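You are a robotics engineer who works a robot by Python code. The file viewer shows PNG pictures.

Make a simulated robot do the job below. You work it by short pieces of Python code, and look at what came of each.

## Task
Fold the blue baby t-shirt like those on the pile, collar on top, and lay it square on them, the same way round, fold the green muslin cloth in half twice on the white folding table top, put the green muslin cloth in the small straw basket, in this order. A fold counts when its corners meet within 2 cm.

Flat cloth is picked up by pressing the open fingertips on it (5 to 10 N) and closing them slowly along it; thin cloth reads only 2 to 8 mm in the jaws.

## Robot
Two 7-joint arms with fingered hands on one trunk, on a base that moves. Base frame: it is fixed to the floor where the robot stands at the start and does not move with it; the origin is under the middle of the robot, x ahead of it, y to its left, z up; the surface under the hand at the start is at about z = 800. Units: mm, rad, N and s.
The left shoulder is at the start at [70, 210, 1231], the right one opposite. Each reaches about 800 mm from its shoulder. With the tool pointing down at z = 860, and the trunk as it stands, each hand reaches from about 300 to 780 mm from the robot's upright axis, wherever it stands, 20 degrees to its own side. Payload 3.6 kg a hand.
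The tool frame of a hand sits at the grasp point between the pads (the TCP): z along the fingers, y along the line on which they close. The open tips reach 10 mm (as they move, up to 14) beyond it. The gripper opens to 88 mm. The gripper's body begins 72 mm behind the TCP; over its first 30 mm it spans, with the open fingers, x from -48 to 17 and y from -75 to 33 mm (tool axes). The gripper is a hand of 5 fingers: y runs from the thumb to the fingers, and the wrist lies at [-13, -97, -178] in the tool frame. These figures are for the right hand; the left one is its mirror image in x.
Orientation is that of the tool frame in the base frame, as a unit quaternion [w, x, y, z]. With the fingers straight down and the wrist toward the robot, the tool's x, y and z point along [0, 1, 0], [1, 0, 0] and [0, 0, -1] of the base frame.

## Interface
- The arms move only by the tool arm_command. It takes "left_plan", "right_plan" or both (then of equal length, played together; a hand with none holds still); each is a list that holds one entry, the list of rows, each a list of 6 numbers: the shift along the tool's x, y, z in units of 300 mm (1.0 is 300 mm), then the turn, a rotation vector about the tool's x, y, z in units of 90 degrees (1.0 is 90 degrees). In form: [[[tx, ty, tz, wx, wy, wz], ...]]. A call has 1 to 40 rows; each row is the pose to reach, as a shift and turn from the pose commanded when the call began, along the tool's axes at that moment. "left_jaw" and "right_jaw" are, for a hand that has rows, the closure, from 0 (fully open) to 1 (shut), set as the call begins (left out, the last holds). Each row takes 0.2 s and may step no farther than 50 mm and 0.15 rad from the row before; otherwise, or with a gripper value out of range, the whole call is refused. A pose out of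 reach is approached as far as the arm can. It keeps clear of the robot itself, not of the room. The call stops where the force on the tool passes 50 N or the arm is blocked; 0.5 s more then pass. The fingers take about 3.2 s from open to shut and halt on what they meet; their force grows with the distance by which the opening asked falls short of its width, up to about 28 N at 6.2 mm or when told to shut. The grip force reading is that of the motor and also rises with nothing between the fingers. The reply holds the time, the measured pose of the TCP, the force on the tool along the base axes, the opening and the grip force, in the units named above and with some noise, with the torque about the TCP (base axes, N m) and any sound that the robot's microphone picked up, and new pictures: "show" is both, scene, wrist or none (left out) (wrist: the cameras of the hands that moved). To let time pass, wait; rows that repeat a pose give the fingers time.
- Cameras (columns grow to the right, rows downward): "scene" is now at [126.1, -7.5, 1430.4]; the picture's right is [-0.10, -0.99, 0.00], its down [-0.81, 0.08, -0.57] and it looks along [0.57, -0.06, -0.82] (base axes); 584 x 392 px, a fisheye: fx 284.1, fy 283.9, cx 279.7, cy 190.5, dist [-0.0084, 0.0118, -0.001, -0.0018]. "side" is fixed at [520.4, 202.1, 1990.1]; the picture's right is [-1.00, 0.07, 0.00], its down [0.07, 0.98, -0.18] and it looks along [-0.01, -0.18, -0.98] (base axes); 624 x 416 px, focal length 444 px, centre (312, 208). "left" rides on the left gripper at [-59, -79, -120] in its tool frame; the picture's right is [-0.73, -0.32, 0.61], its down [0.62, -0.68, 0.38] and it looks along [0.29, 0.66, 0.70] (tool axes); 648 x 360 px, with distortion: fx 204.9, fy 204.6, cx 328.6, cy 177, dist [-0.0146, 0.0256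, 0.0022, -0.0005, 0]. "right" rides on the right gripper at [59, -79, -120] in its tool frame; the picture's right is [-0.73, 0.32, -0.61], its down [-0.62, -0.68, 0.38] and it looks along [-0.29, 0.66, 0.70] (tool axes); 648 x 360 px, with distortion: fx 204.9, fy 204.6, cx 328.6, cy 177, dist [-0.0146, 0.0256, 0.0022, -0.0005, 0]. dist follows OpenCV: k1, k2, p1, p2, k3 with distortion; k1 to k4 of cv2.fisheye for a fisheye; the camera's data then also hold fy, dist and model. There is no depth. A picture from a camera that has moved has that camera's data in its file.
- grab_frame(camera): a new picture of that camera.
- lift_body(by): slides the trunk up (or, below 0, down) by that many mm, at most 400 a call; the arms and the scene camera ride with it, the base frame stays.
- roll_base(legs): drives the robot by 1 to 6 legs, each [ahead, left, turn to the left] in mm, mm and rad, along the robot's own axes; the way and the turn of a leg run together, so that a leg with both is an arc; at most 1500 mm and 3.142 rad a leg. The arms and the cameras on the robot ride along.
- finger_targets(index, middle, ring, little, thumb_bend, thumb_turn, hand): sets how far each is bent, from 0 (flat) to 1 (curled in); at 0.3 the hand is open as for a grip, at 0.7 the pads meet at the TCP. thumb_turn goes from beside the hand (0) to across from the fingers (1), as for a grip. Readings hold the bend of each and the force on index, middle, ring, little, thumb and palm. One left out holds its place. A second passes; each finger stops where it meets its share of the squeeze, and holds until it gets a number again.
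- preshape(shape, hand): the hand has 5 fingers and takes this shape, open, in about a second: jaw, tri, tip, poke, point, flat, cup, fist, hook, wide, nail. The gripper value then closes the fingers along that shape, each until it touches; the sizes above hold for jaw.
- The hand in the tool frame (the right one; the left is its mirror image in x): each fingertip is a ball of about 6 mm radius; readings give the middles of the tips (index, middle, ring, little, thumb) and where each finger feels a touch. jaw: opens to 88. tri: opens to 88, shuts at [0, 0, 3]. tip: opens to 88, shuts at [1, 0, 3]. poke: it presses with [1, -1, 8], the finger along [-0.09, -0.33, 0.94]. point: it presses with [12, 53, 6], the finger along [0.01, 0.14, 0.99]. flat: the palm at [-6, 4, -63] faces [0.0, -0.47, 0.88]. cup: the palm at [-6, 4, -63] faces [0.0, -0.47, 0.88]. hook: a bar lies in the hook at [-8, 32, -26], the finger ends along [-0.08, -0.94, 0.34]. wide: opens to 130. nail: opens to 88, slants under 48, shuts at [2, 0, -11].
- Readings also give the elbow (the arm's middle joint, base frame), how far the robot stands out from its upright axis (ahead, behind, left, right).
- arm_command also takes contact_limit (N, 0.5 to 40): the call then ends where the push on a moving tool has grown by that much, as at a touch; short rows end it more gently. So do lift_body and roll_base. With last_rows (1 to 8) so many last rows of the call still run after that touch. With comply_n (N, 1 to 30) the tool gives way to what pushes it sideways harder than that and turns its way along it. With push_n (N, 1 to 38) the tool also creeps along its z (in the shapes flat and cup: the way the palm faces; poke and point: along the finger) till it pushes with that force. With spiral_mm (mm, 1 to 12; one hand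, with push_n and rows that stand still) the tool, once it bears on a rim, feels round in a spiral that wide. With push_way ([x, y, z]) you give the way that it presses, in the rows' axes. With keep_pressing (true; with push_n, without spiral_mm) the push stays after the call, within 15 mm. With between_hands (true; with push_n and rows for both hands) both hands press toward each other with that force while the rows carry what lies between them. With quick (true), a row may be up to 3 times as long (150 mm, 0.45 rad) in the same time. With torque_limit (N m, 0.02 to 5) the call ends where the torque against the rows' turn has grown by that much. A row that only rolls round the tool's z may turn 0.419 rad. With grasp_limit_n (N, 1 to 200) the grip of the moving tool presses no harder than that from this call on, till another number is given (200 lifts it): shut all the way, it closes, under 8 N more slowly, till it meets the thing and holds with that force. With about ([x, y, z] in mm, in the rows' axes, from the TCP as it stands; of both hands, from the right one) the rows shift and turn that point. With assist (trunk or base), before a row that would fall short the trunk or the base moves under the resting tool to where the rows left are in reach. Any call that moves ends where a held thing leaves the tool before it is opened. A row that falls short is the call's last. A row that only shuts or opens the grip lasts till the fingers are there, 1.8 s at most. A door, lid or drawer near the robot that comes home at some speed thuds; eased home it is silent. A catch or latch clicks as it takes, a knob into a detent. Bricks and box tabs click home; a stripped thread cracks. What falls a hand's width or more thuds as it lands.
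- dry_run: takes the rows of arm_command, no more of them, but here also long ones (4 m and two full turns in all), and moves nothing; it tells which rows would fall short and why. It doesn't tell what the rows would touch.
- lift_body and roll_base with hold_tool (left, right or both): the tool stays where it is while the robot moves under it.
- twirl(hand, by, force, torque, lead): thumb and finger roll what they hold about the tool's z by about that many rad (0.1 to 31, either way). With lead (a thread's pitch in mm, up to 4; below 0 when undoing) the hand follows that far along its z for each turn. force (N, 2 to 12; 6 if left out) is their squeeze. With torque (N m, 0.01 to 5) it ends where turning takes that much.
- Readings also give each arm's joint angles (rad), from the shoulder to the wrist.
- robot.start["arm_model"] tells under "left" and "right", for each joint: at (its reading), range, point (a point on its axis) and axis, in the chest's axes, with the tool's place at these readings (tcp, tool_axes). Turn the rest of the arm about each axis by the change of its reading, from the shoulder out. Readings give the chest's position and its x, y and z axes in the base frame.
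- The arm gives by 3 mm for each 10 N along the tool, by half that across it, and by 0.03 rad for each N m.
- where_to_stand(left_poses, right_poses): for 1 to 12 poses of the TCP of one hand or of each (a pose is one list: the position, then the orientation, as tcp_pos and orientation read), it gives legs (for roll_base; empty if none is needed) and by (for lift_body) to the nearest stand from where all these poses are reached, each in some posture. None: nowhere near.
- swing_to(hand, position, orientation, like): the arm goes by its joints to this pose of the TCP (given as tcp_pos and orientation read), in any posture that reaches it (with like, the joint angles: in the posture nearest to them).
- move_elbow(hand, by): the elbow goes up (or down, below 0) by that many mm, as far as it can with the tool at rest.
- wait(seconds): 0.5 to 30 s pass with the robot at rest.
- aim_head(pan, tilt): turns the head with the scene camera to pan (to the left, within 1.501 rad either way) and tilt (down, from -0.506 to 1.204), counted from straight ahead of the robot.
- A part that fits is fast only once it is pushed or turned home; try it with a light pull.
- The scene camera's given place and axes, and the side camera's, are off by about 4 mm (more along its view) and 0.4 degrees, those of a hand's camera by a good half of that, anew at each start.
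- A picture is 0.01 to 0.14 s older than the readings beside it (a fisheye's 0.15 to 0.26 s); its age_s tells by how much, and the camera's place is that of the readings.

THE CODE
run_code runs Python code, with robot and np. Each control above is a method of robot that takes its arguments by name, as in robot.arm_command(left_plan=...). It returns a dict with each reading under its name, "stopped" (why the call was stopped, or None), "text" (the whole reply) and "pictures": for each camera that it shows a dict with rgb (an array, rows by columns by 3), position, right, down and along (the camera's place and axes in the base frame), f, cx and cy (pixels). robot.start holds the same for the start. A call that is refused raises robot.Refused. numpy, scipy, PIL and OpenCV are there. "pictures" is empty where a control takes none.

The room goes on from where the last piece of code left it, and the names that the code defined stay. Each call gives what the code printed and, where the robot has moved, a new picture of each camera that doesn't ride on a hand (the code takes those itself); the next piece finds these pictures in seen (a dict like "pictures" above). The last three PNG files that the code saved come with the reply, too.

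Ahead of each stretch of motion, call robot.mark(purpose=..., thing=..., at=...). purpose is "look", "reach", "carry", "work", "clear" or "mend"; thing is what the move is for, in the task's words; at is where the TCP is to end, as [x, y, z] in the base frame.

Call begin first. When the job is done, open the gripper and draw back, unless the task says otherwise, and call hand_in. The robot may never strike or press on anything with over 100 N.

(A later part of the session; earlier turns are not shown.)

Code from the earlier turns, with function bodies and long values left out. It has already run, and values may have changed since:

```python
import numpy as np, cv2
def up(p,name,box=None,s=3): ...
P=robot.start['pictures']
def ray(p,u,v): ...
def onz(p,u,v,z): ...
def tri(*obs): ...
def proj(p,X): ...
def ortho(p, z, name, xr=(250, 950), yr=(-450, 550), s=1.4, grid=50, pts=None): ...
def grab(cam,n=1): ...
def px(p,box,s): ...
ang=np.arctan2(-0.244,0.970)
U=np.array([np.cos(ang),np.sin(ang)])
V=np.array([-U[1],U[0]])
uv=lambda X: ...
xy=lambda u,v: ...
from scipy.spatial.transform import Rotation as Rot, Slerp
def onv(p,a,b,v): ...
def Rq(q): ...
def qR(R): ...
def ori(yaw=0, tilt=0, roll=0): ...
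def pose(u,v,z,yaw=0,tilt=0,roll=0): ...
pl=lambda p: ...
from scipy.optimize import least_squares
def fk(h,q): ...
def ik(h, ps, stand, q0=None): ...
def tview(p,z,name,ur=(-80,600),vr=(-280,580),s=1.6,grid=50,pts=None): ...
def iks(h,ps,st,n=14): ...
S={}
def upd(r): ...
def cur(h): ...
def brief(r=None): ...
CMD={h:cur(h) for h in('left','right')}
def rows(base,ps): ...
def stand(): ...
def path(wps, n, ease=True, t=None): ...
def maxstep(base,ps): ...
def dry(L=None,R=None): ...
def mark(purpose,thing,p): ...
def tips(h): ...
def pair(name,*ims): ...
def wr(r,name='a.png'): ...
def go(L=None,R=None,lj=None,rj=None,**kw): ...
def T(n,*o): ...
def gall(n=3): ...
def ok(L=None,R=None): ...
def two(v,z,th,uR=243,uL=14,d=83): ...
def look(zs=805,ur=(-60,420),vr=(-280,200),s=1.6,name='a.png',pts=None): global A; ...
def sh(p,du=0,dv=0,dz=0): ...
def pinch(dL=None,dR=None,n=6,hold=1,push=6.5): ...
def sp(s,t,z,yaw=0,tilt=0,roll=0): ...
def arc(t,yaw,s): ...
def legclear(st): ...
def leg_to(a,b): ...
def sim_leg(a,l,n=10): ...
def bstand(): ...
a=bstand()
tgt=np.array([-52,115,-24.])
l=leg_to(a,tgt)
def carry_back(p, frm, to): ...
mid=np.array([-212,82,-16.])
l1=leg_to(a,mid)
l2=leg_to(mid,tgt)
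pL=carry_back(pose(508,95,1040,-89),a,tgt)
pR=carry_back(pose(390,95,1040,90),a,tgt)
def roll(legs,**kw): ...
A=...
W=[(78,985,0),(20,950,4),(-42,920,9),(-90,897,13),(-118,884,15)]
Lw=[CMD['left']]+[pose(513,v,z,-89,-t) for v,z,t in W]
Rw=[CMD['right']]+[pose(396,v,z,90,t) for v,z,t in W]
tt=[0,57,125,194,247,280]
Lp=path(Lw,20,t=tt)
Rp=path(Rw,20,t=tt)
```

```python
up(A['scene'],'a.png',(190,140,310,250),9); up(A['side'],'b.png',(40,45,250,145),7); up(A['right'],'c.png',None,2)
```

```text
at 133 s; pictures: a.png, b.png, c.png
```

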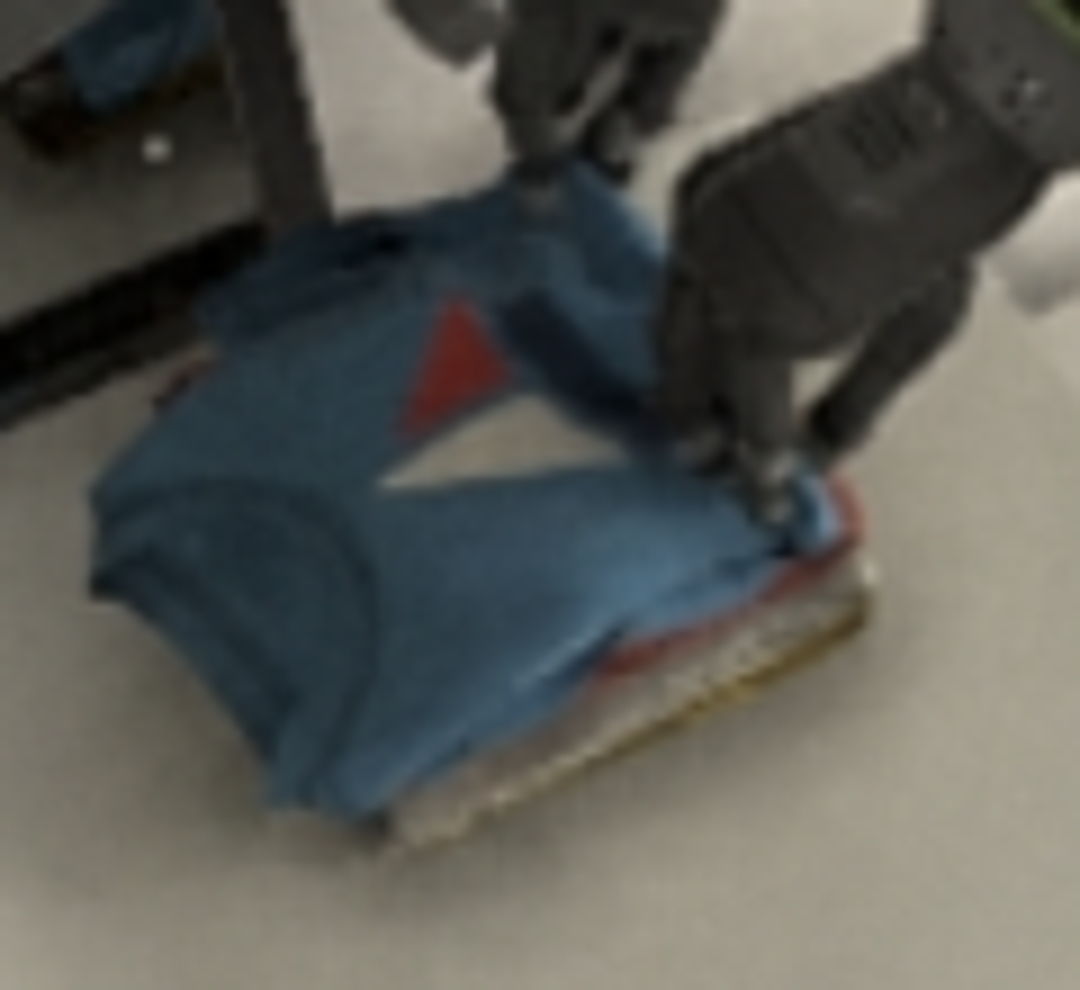

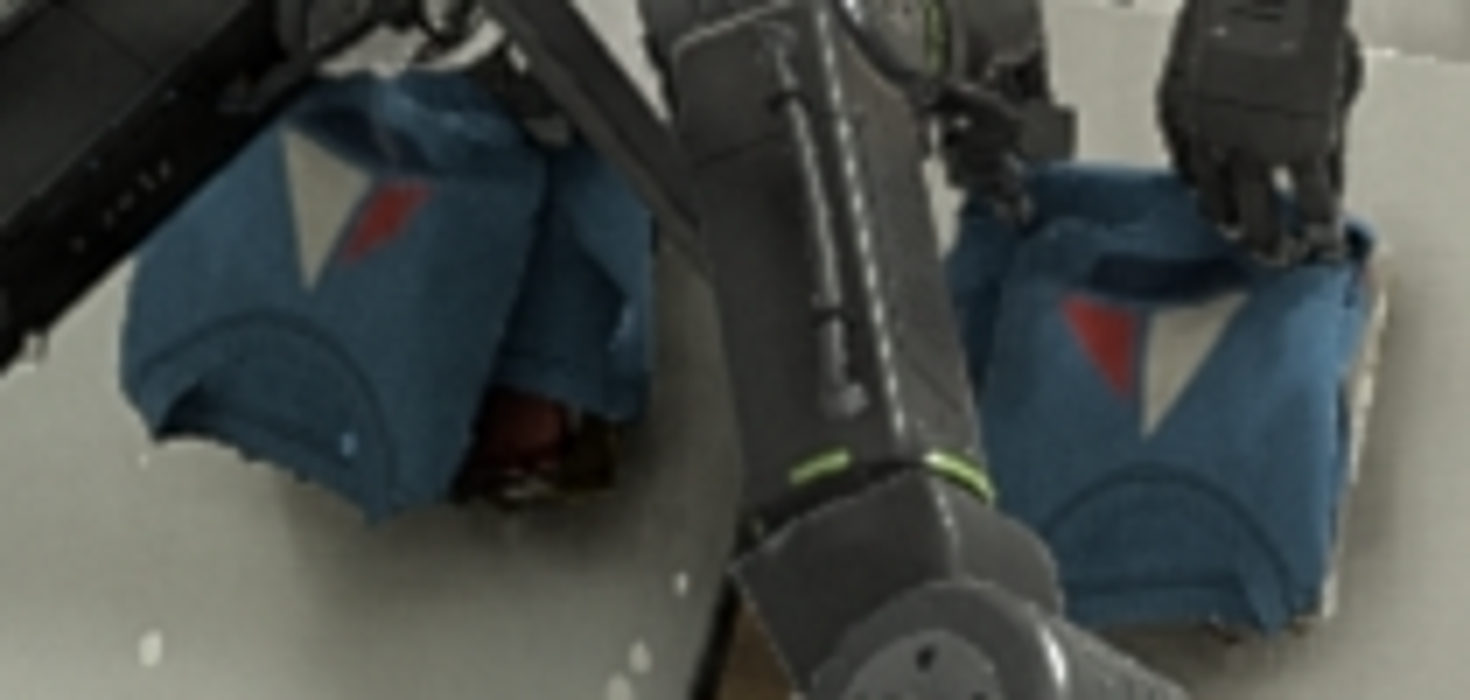

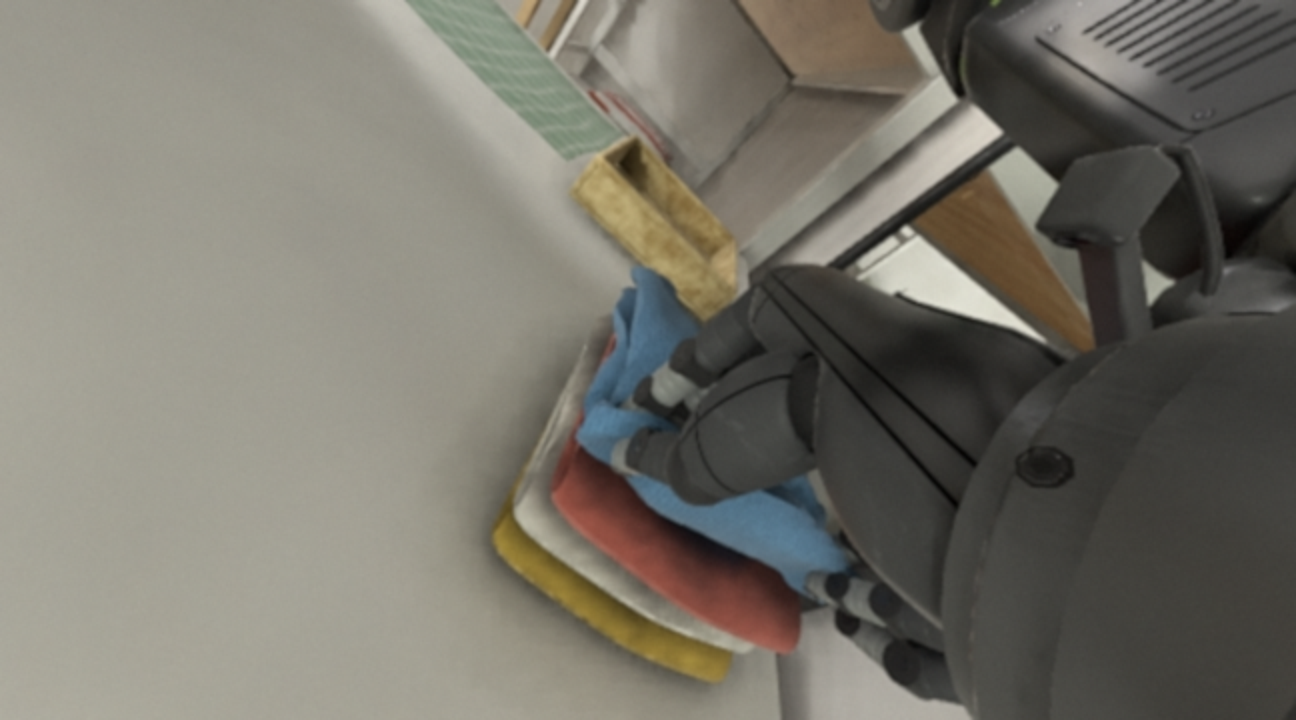

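```python
sc=px(A['scene'],(190,140),9); sd=px(A['side'],(40,45),7); lf=px(A['left'],(0,0),2)
X1=T('sail tip',sc(380,488),sd(1145,438),lf(1142,642)); X2=T('red corner',sc(458,295),sd(1062,295),lf(812,525)); T('neck near',sc(272,805),sd(1275,635)); X3=T('white corner',sc(630,462),sd(1252,292),lf(1000,332))
# mirror plane fit
def mir(p,um,tl):
    n=np.array([*(U*np.cos(tl)),-np.sin(tl)]); x0=np.array([*xy(um,0),870.]); H=np.eye(3)-2*np.outer(n,n); q=dict(p)
    q['position']=x0+H@(p['position']-x0)
    for k in('right','down','along'): q[k]=H@p[k]
    return q
obs=[(X1,(310,292)),(X2,(427,183)),(X3,(281,126))]
f=lambda x:np.concatenate([proj(mir(A['side'],x[0],x[1]),X)-np.array(sd(*q)[1:]) for X,q in obs])
s=least_squares(f,[603,0.]); print(s.x,s.fun.round(1)); MS=mir(A['side'],*s.x); md=px(MS,(40,45),7)
T('neck far',sc(92,592),md(378,525)); T('shoulder far',sc(90,495),md(445,497)); T('hem far',sc(200,305),md(640,412))
```

```text
sail tip [440.3 -27.2] 887.9 [4.1, 2.3, 2.1]
red corner [481.5 -72.4] 896.0 [2.4, 0.9, 2.2]
neck near [387.5  30. ] 850.7 [0.6, 0.6]
white corner [413.4 -89.1] 888.7 [2.1, 0.9, 2.3]
[604.20842346  -0.00812043] [-0.7 -0.4  0.8  0.8 -0.3  0.3]
neck far [471.9  48.2] 852.0 [0.3, 0.3]
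shoulder far [497.8  36. ] 858.9 [1.1, 1.1]
hem far [556.  -17.5] 845.0 [0.1, 0.1]
at 133 s; pictures: none, as the robot has not moved
```

```python
up(A['right'],'a.png',(260,120,370,260),7)
pair('b.png',tview(MS,855,None,(330,600),(-200,110),2.4),tview(A['left'],860,None,(330,600),(-200,110),2.4))
```

```text
at 133 s; pictures: a.png, b.png
```

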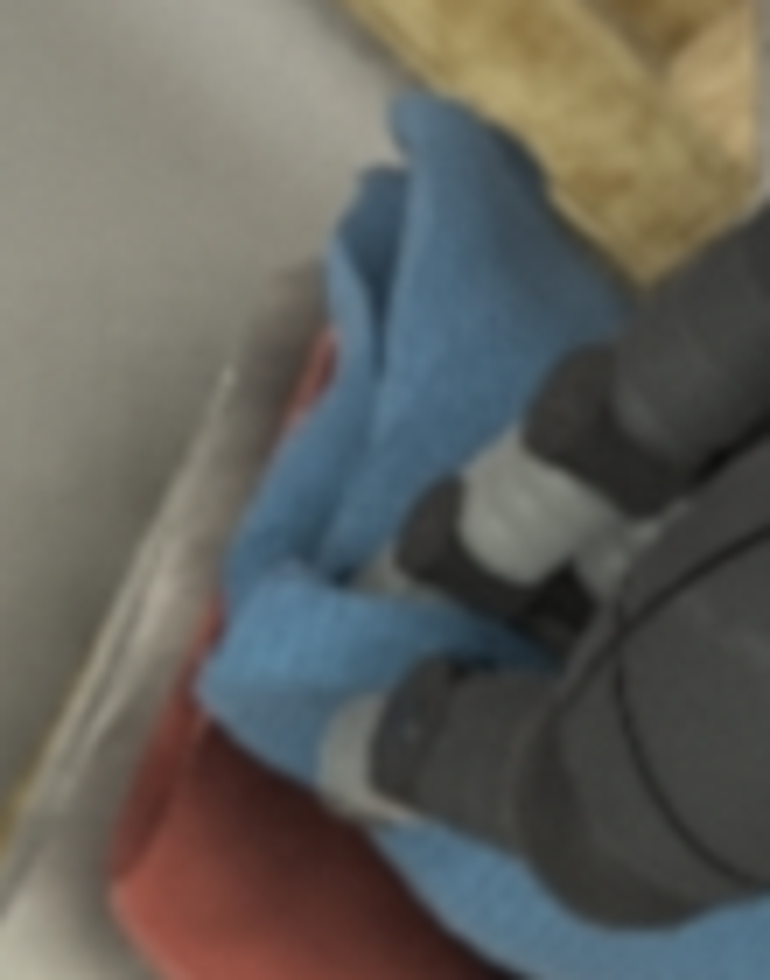

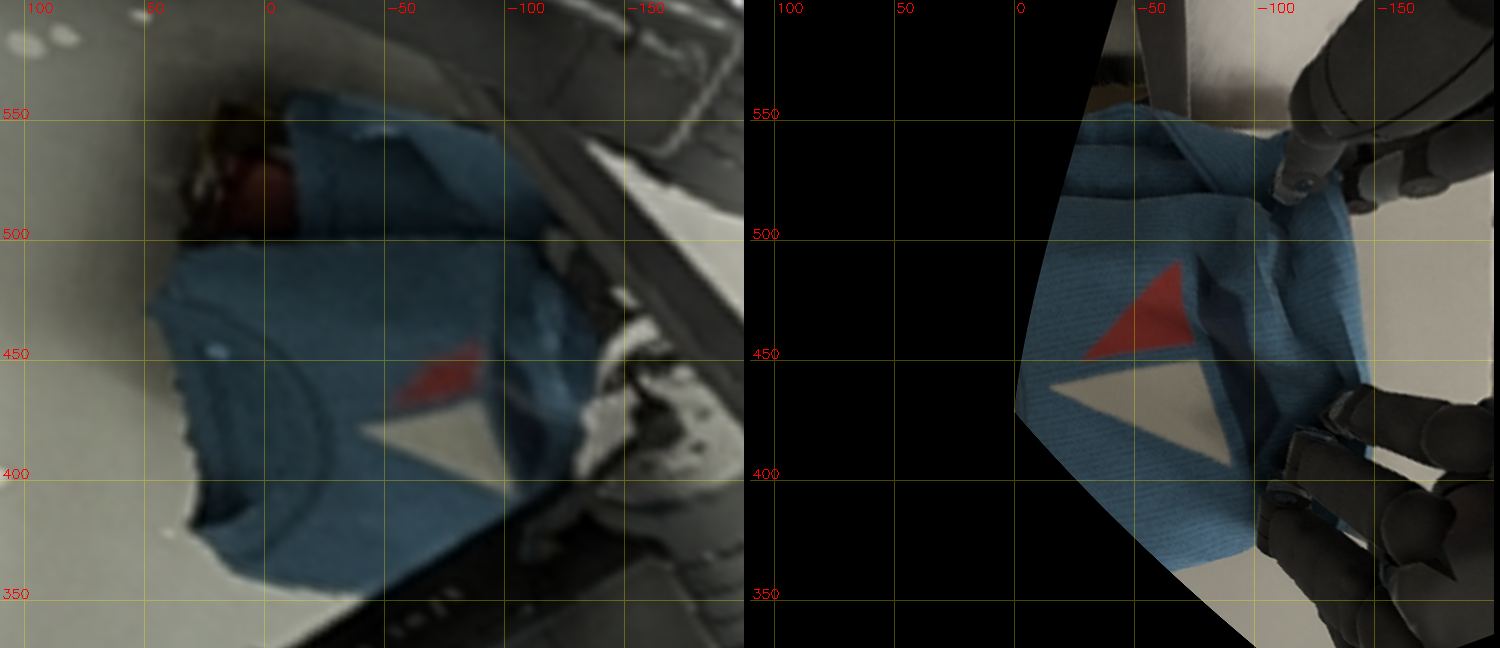

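```python
Lp=path([CMD['left'],pose(513,-134,879,-89,-15)],6); Rp=path([CMD['right'],pose(397,-120,880,90,15)],6)
if ok(Lp,Rp):
    mark('carry','blue baby t-shirt',Lp[-1]); go(Lp,Rp); look(875,(330,580),(-200,110),2.4,name='c.png')
Lp=path([CMD['left'],pose(513,-148,879,-89,-12)],6,ease=False); Rp=path([CMD['right'],pose(397,-136,880,90,12)],6,ease=False)
Lp+=path([Lp[-1],pose(512,-157,886,-88,-6),pose(508,-150,930,-85,0),pose(490,-60,975,-65,5)],10); Rp+=path([Rp[-1],pose(396,-158,886,90,8),pose(385,-175,925,86,4),pose(300,-190,965,70,0)],10)
if ok(Lp,Rp):
    mark('clear','blue baby t-shirt',Lp[-1]); go(Lp,Rp,0.66,0.66); look(875,(330,580),(-200,110),2.4); up(A['left'],'b.png',None,2)
```

```text
stopped: None clock 135.0
left [ 511.  -134.5] 880.5 yaw -89 w 0.0 gf 28.4 F [0.4, 1.3, 0.0] ff [0.0, 0.1, 0.0, 0.0, 0.0, 0.0] q [1.22, 0.07, -1.37, 0.75, 1.39, -1.09, -0.52] elb [360.9 155.8] 1131.0
right [ 395.1 -120.5] 881.7 yaw 90 w 0.0 gf 27.3 F [0.7, 1.0, 4.2] ff [0.0, 0.1, 0.1, 0.0, 0.0, 0.0] q [1.05, 0.41, -1.3, 1.09, 2.06, -1.28, -1.58] elb [ 121.5 -298.4] 1094.0
stopped: None clock 139.5
left [487.8 -60.1] 976.1 yaw -65 w 30.8 gf 0.1 F [0.6, -0.1, -0.6] ff [0.0, 0.0, 0.1, 0.0, 0.0, 0.0] q [1.17, 0.66, -1.3, 1.75, 1.0, -0.95, 0.39] elb [386.1 334.3] 1136.0
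right [ 298.6 -190.1] 965.4 yaw 70 w 31.1 gf 0.0 F [-0.2, -0.6, 0.3] ff [0.0, 0.1, 0.0, 0.1, 0.0, 0.0] q [1.25, 0.96, -1.44, 1.87, 1.84, -1.04, -0.89] elb [   4.7 -395.8] 1171.0
at 139 s; pictures: scene, side, c.png, a.png, b.png
```

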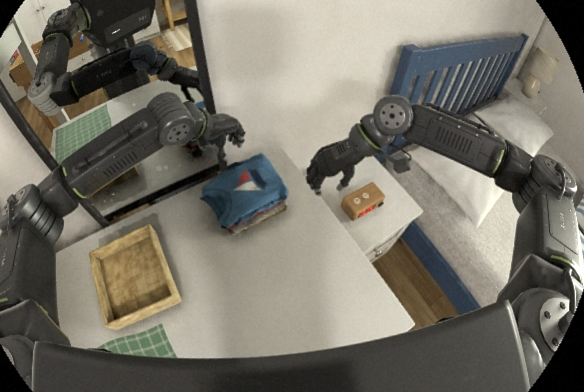

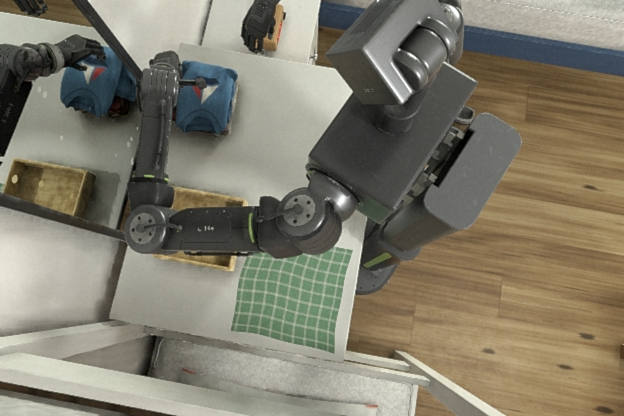

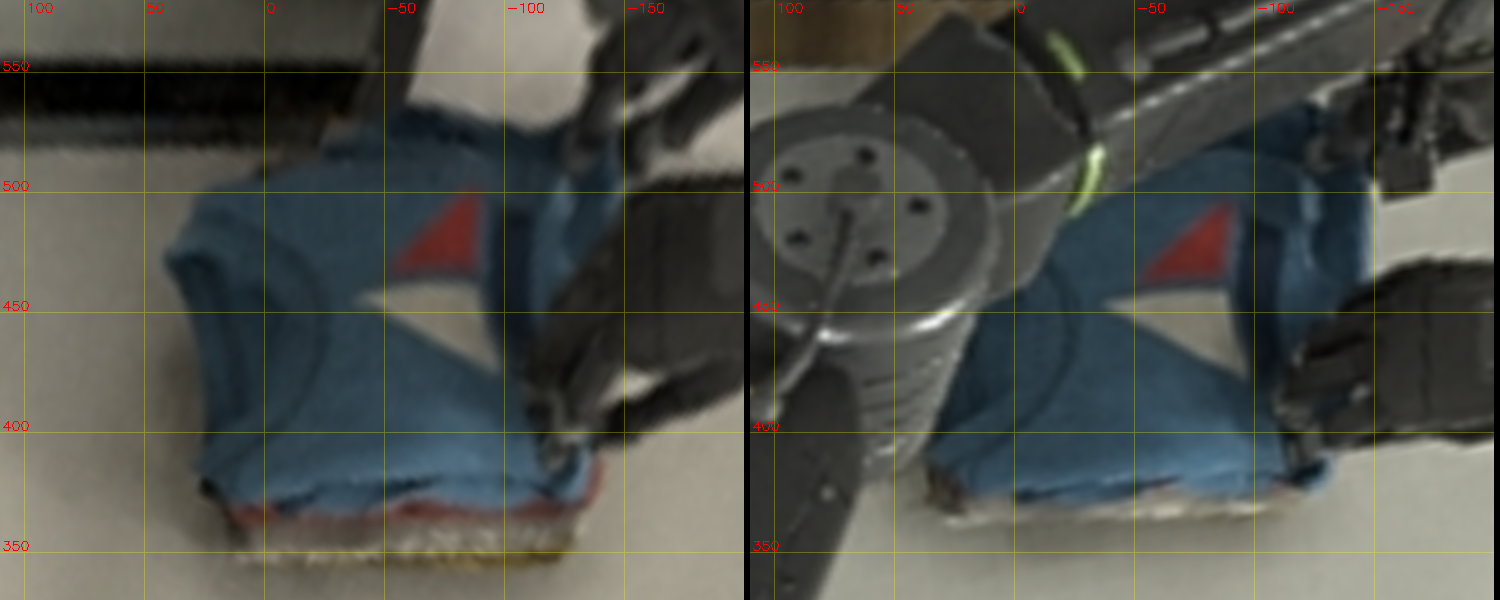

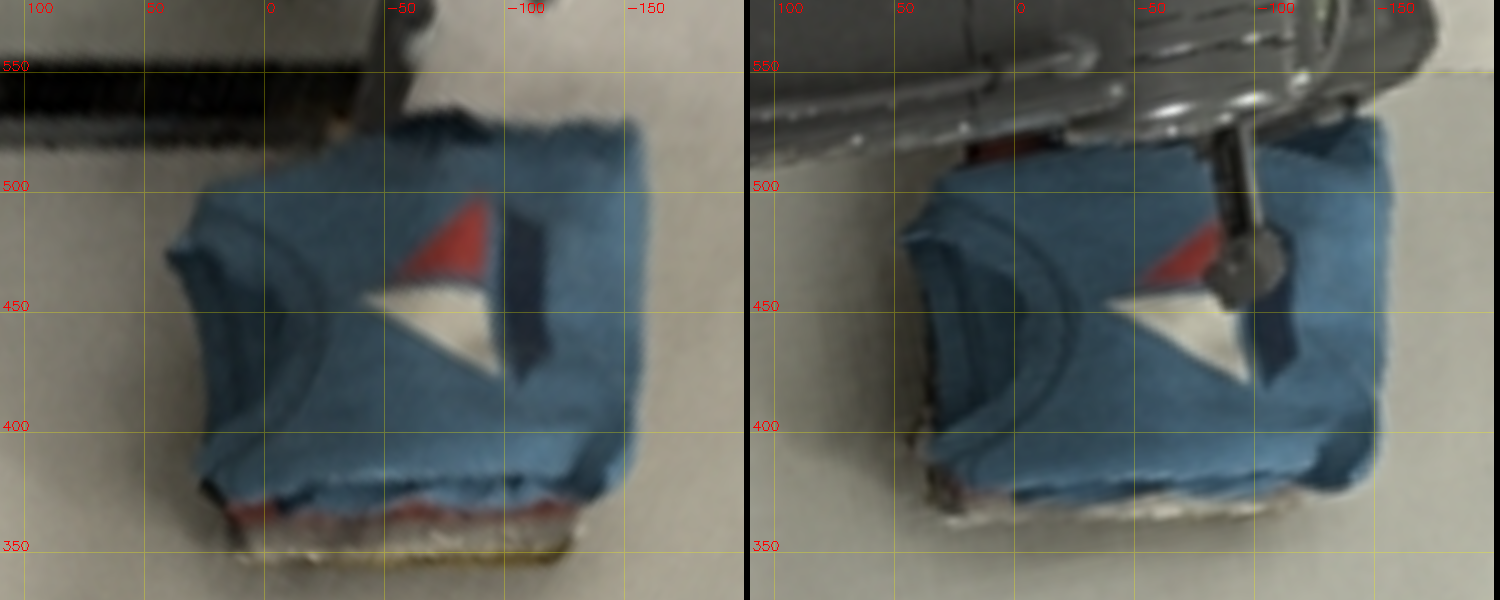

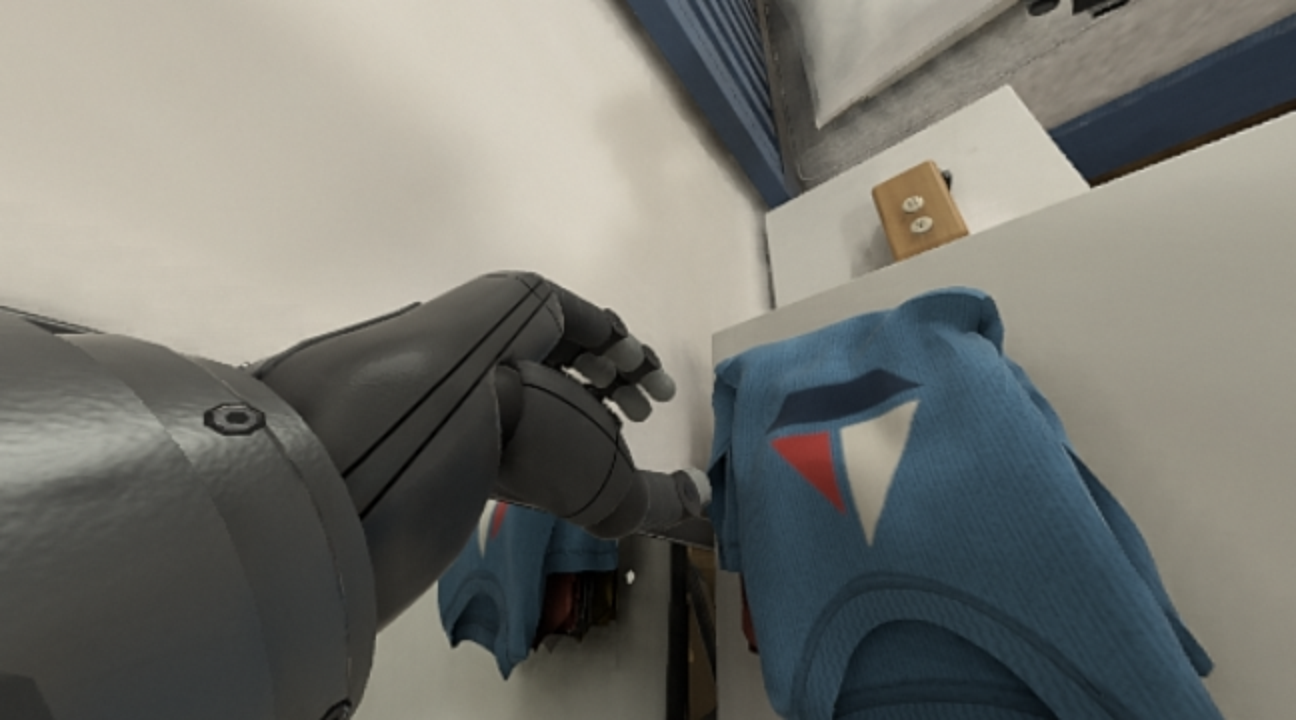

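```python
up(A['left'],'a.png',(200,160,400,360),5); up(A['side'],'b.png',(40,35,250,145),7); up(A['right'],'c.png',None,2)
```

```text
at 139 s; pictures: a.png, b.png, c.png
```

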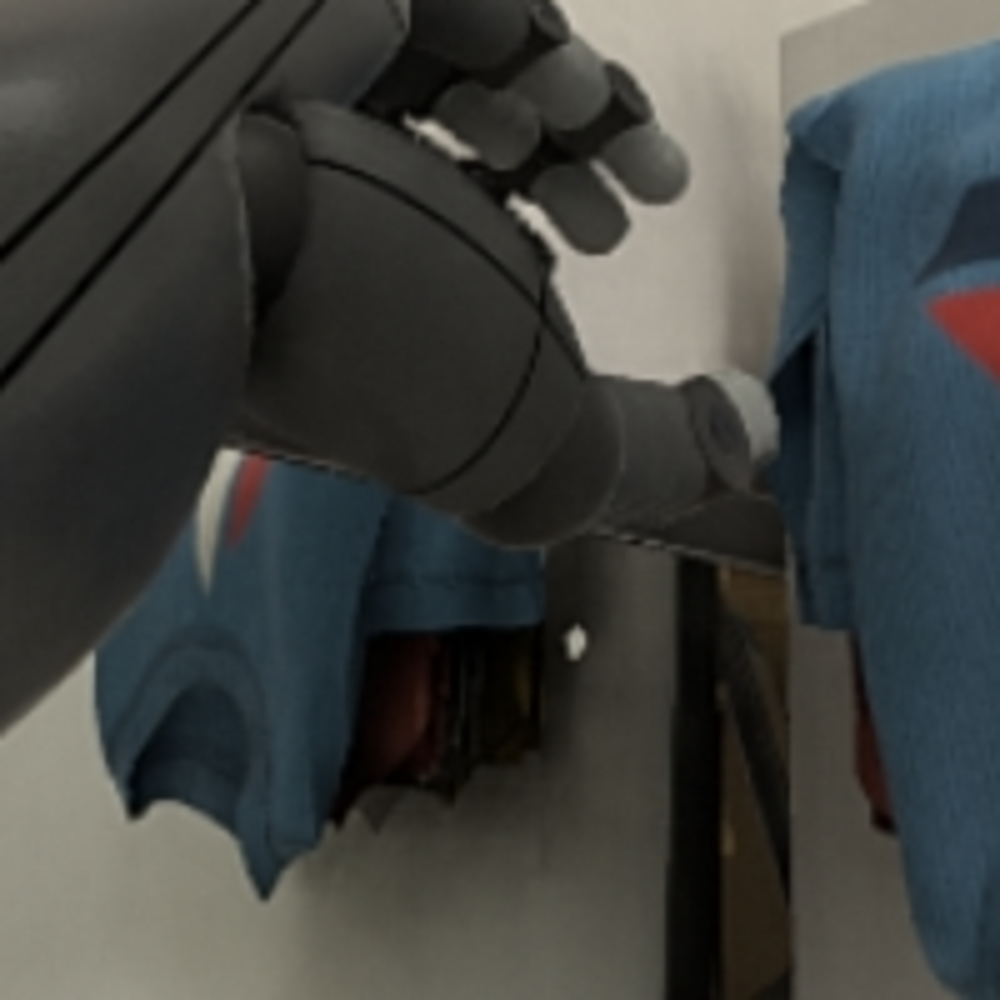

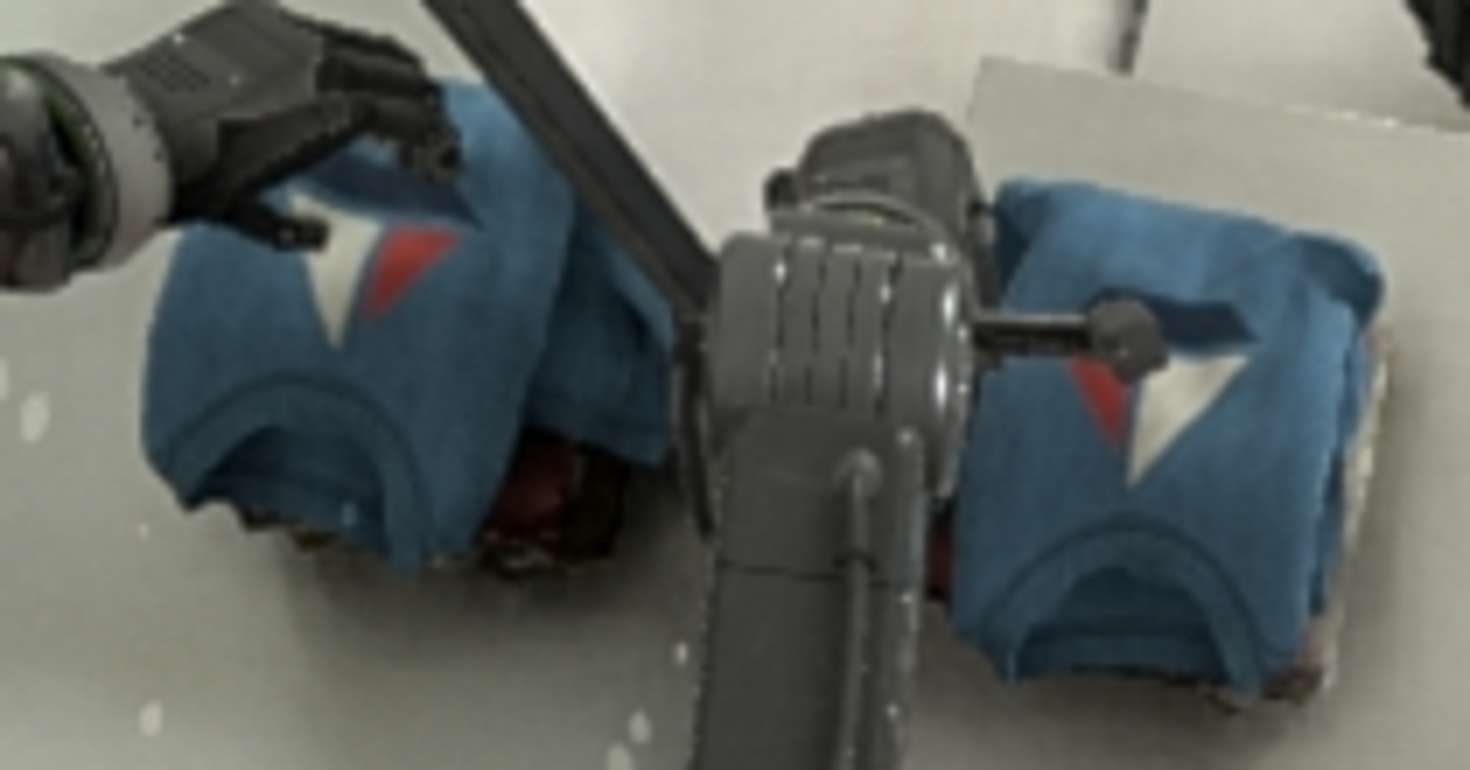

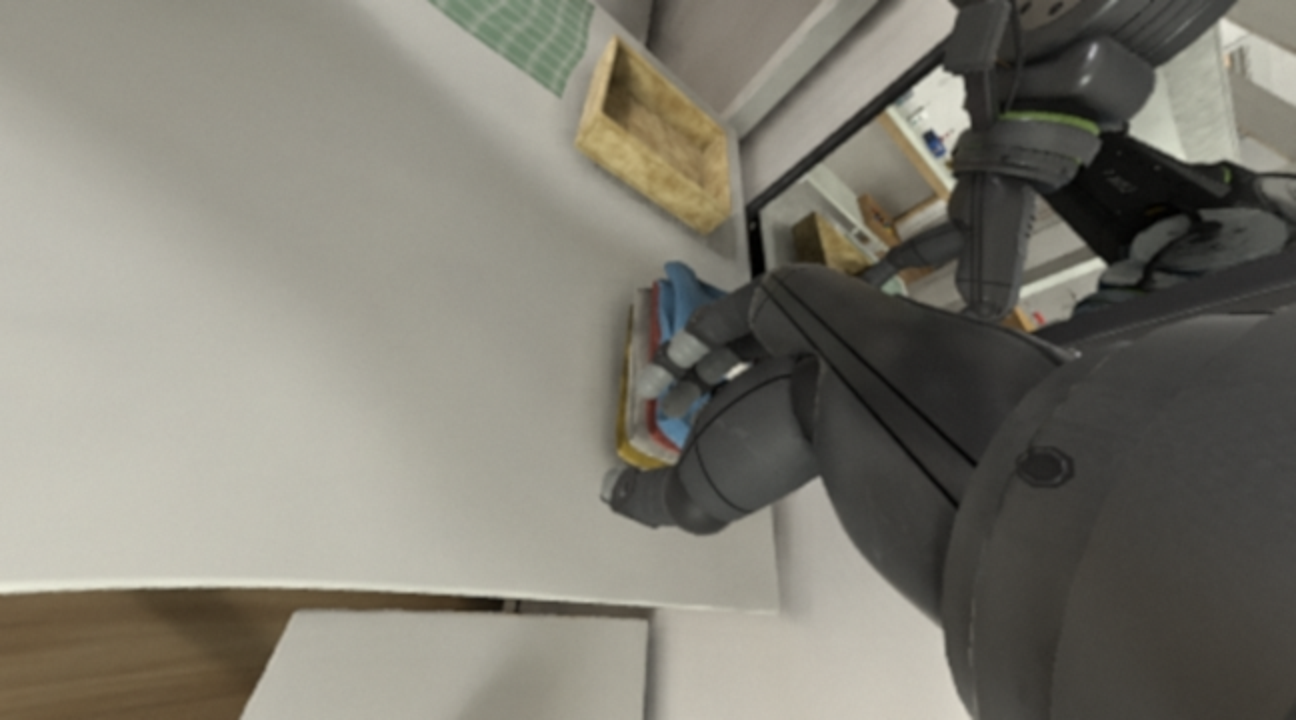

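```python
MS=mir(A['side'],*s.x); ML=mir(A['left'],*s.x); md=px(MS,(40,35),7); ml=px(ML,(200,160),5); lf=px(A['left'],(200,160),5); sd=px(A['side'],(40,35),7)
T('flap corner',md(662,462),ml(542,622)); T('flap corner3',md(662,462),ml(542,622),lf(803,625)); T('hem at collar edge',md(528,428),ml(362,635))
T('neck far',md(403,570),ml(266,897),sd(1012,685)); T('sail',md(335,350),ml(208,592),sd(1133,488)); T('neck near',ml(132,815),sd(1250,700)); T('neck low',md(295,373),ml(210,625),sd(1125,512))
T('table far edge',(A['left'],357,167),sd(983,58))
```

```text
flap corner [557.6 -30.2] 834.1 [0.9, 0.9]
flap corner3 [557.1 -29.7] 833.3 [1.5, 0.5, 1.3]
hem at collar edge [521.5 -21.8] 872.7 [0.8, 0.8]
neck far [484.8  42.5] 862.6 [2.3, 1.0, 1.4]
sail [448.8 -34.1] 884.9 [0.2, 0.4, 0.5]
neck near [394.3  32.1] 859.7 [1.0, 1.0]
neck low [445.2 -22.9] 885.3 [7.8, 5.8, 4.1]
table far edge [ 583.3 -246.4] 794.1 [0.9, 0.9]
at 139 s; pictures: none, as the robot has not moved
```

```python
def vray(p,a,b):
    o,d=ray(p,a,b); return uv(o),np.array([d[:2]@U,d[:2]@V])/np.linalg.norm(d[:2])
def atu(p,a,b,u):
    o,d=vray(p,a,b); t=(u-o[0])/d[0]; return round(o[1]+t*d[1],1)
up(P['side'],'a.png',(70,0,190,120),8); up(P['scene'],'b.png',(330,0,410,110),8); up(A['scene'],'c.png',(170,0,250,190),5)
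```

```text
at 139 s; pictures: a.png, b.png, c.png
```

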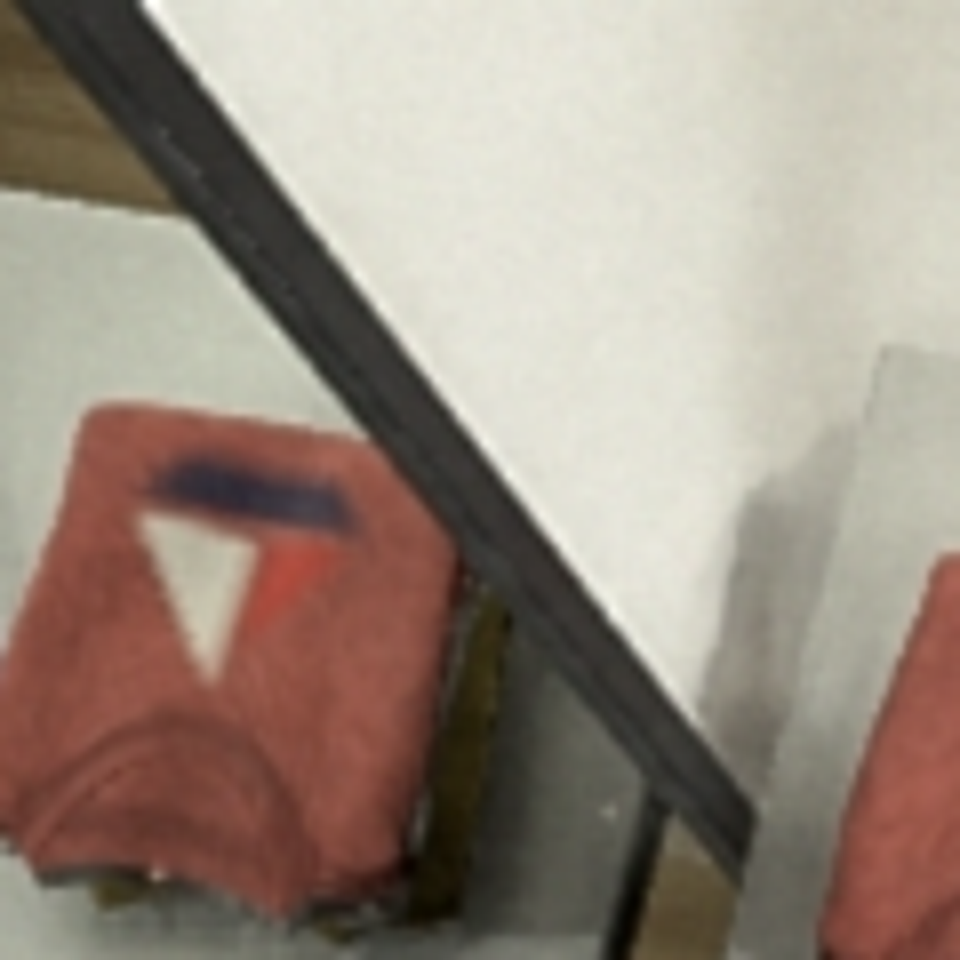

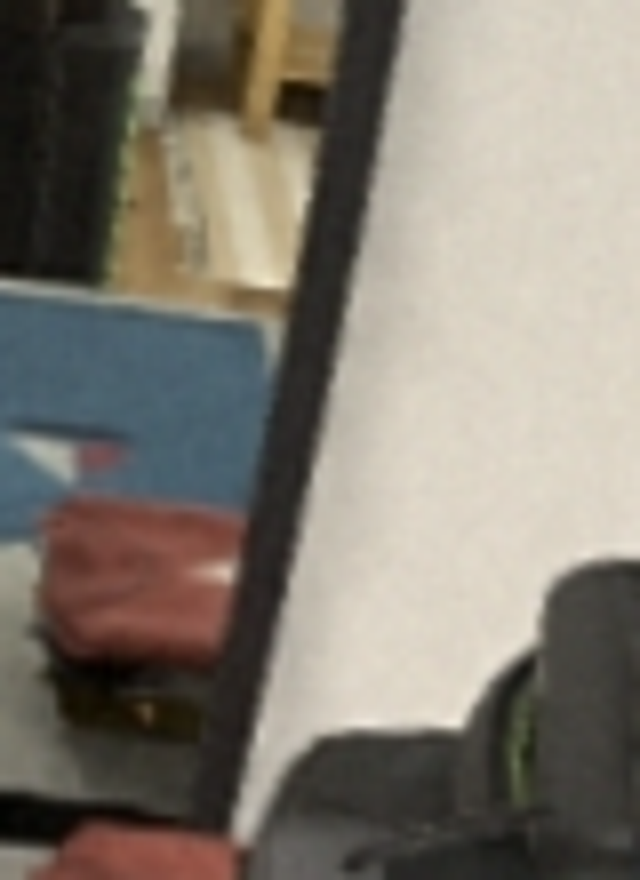

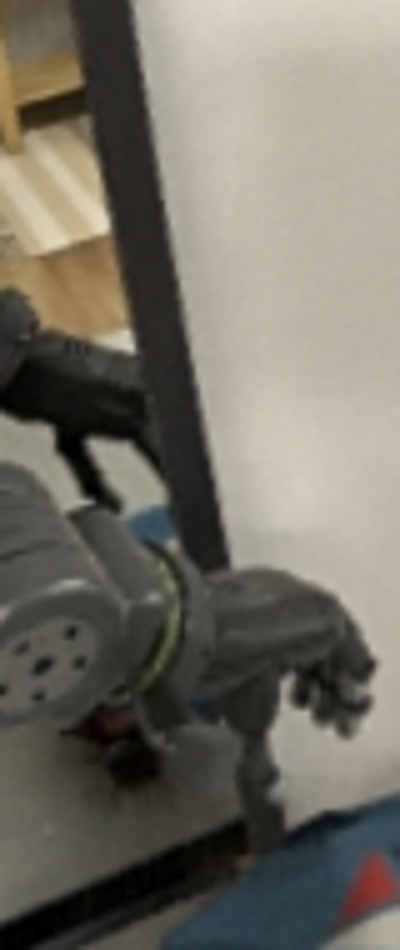

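```python
a1=px(P['side'],(70,0),8); a2=px(P['scene'],(330,0),8); a3=px(A['scene'],(170,0),5)
for u in (585,595,605): print(u,[atu(*q,u) for q in (a1(755,812),a1(150,10),a2(235,820),a2(330,380),a3(228,560),a3(165,200))])
```

```text
585 [np.float64(-57.2), np.float64(-61.7), np.float64(-69.8), np.float64(-68.9), np.float64(-70.2), np.float64(-71.9)]
595 [np.float64(-66.1), np.float64(-70.7), np.float64(-71.8), np.float64(-70.9), np.float64(-72.6), np.float64(-74.4)]
605 [np.float64(-74.9), np.float64(-79.6), np.float64(-73.8), np.float64(-72.9), np.float64(-75.1), np.float64(-76.8)]
at 139 s; pictures: none, as the robot has not moved
```

```python
mark('mend','blue baby t-shirt',pose(545,-58,920))
r=robot.finger_targets(index=0.5,middle=0.5,ring=0.5,little=0.5,thumb_bend=0.0,thumb_turn=0.0,hand='left'); brief(r); print(S['left_fingertips'],S['left_bend'])
up(grab('left'),'a.png',None,2)
```

```text
stopped: None clock 140.9
left [487.7 -60.1] 976.2 yaw -65 w 89.2 gf 0.1 F [0.3, 0.1, -0.6] ff [0.1, 0.1, 0.0, 0.0, 0.0, 0.1] q [1.17, 0.66, -1.3, 1.75, 1.0, -0.95, 0.39] elb [386.1 334.3] 1136.0
right [ 298.6 -189.9] 965.5 yaw 70 w 31.1 gf 0.0 F [-0.3, -0.6, 0.4] ff [0.0, 0.0, 0.0, 0.1, 0.1, 0.0] q [1.25, 0.96, -1.44, 1.87, 1.84, -1.04, -0.89] elb [   4.7 -395.8] 1171.0
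[[-4.7, 27.9, 3.1], [8.9, 28.1, 3.2], [23.4, 27.5, 0.2], [35.5, 29.9, -10.7], [-54.1, -60.6, -19.7]] [0.5, 0.5, 0.51, 0.5, 0.06, 0.54]
at 141 s; pictures: scene, side, a.png
```

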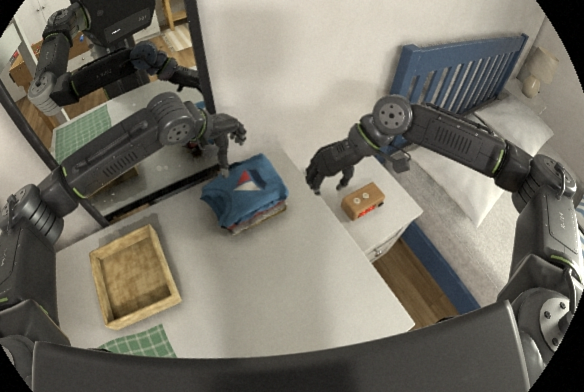

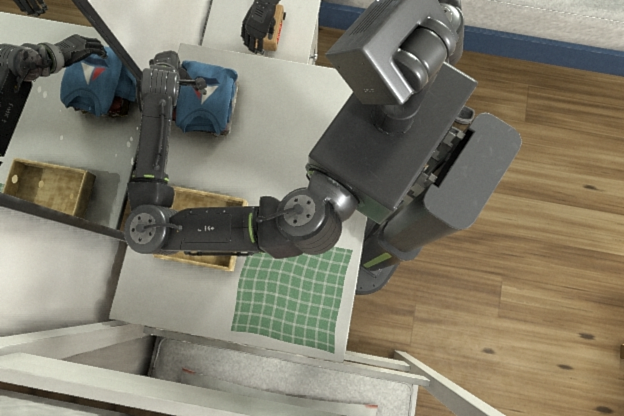

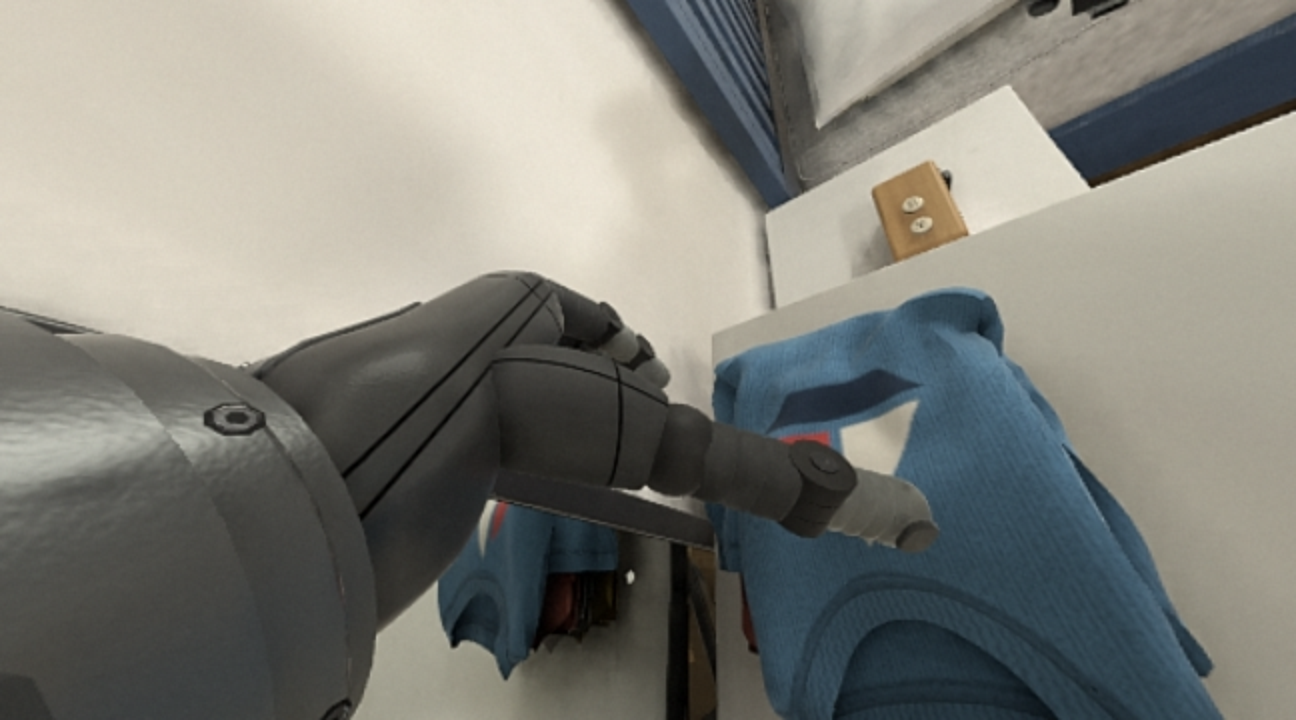

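```python
def tipat(u,v,z,yaw,tilt,t=(2,28,3),roll=0):
    p,R=pose(u,v,z,yaw,tilt,roll); return (p-R.apply(t),R)
h0=tipat(564,-56,915,0,10)
Lp=path([CMD['left'],h0],10)
if ok(Lp):
    r=go(Lp); print(S['left_fingertips'],S['left_bend']); print(tips('left')); up(grab('left'),'a.png',None,2)
```

```text
stopped: None clock 144.0
left [533.3 -58.3] 914.2 yaw -0 w 117.4 gf 0.1 F [0.1, 0.0, 0.1] ff [0.0, 0.1, 0.0, 0.0, 0.1, 0.0] q [1.38, 0.35, -1.81, 1.53, 0.56, -1.41, 1.85] elb [395.7 234.6] 1167.0
right [ 298.5 -190.2] 965.4 yaw 70 w 31.1 gf 0.0 F [-0.2, -0.6, 0.5] ff [0.0, 0.0, 0.0, 0.0, 0.0, 0.0] q [1.24, 0.96, -1.44, 1.87, 1.84, -1.04, -0.89] elb [   4.7 -395.8] 1171.0
[[-4.7, 27.9, 3.1], [8.9, 28.1, 3.2], [23.4, 27.5, 0.2], [35.5, 29.9, -10.7], [-90.5, -37.3, -73.7]] [0.5, 0.5, 0.51, 0.49, 0.07, 0.0]
[[ 561.3  -63.   916. ]
 [ 561.6  -49.4  915.9]
 [ 560.5  -34.9  918.8]
 [ 560.9  -22.8  929.9]
 [ 483.6 -148.5  980.5]]
at 144 s; pictures: scene, side, a.png
```

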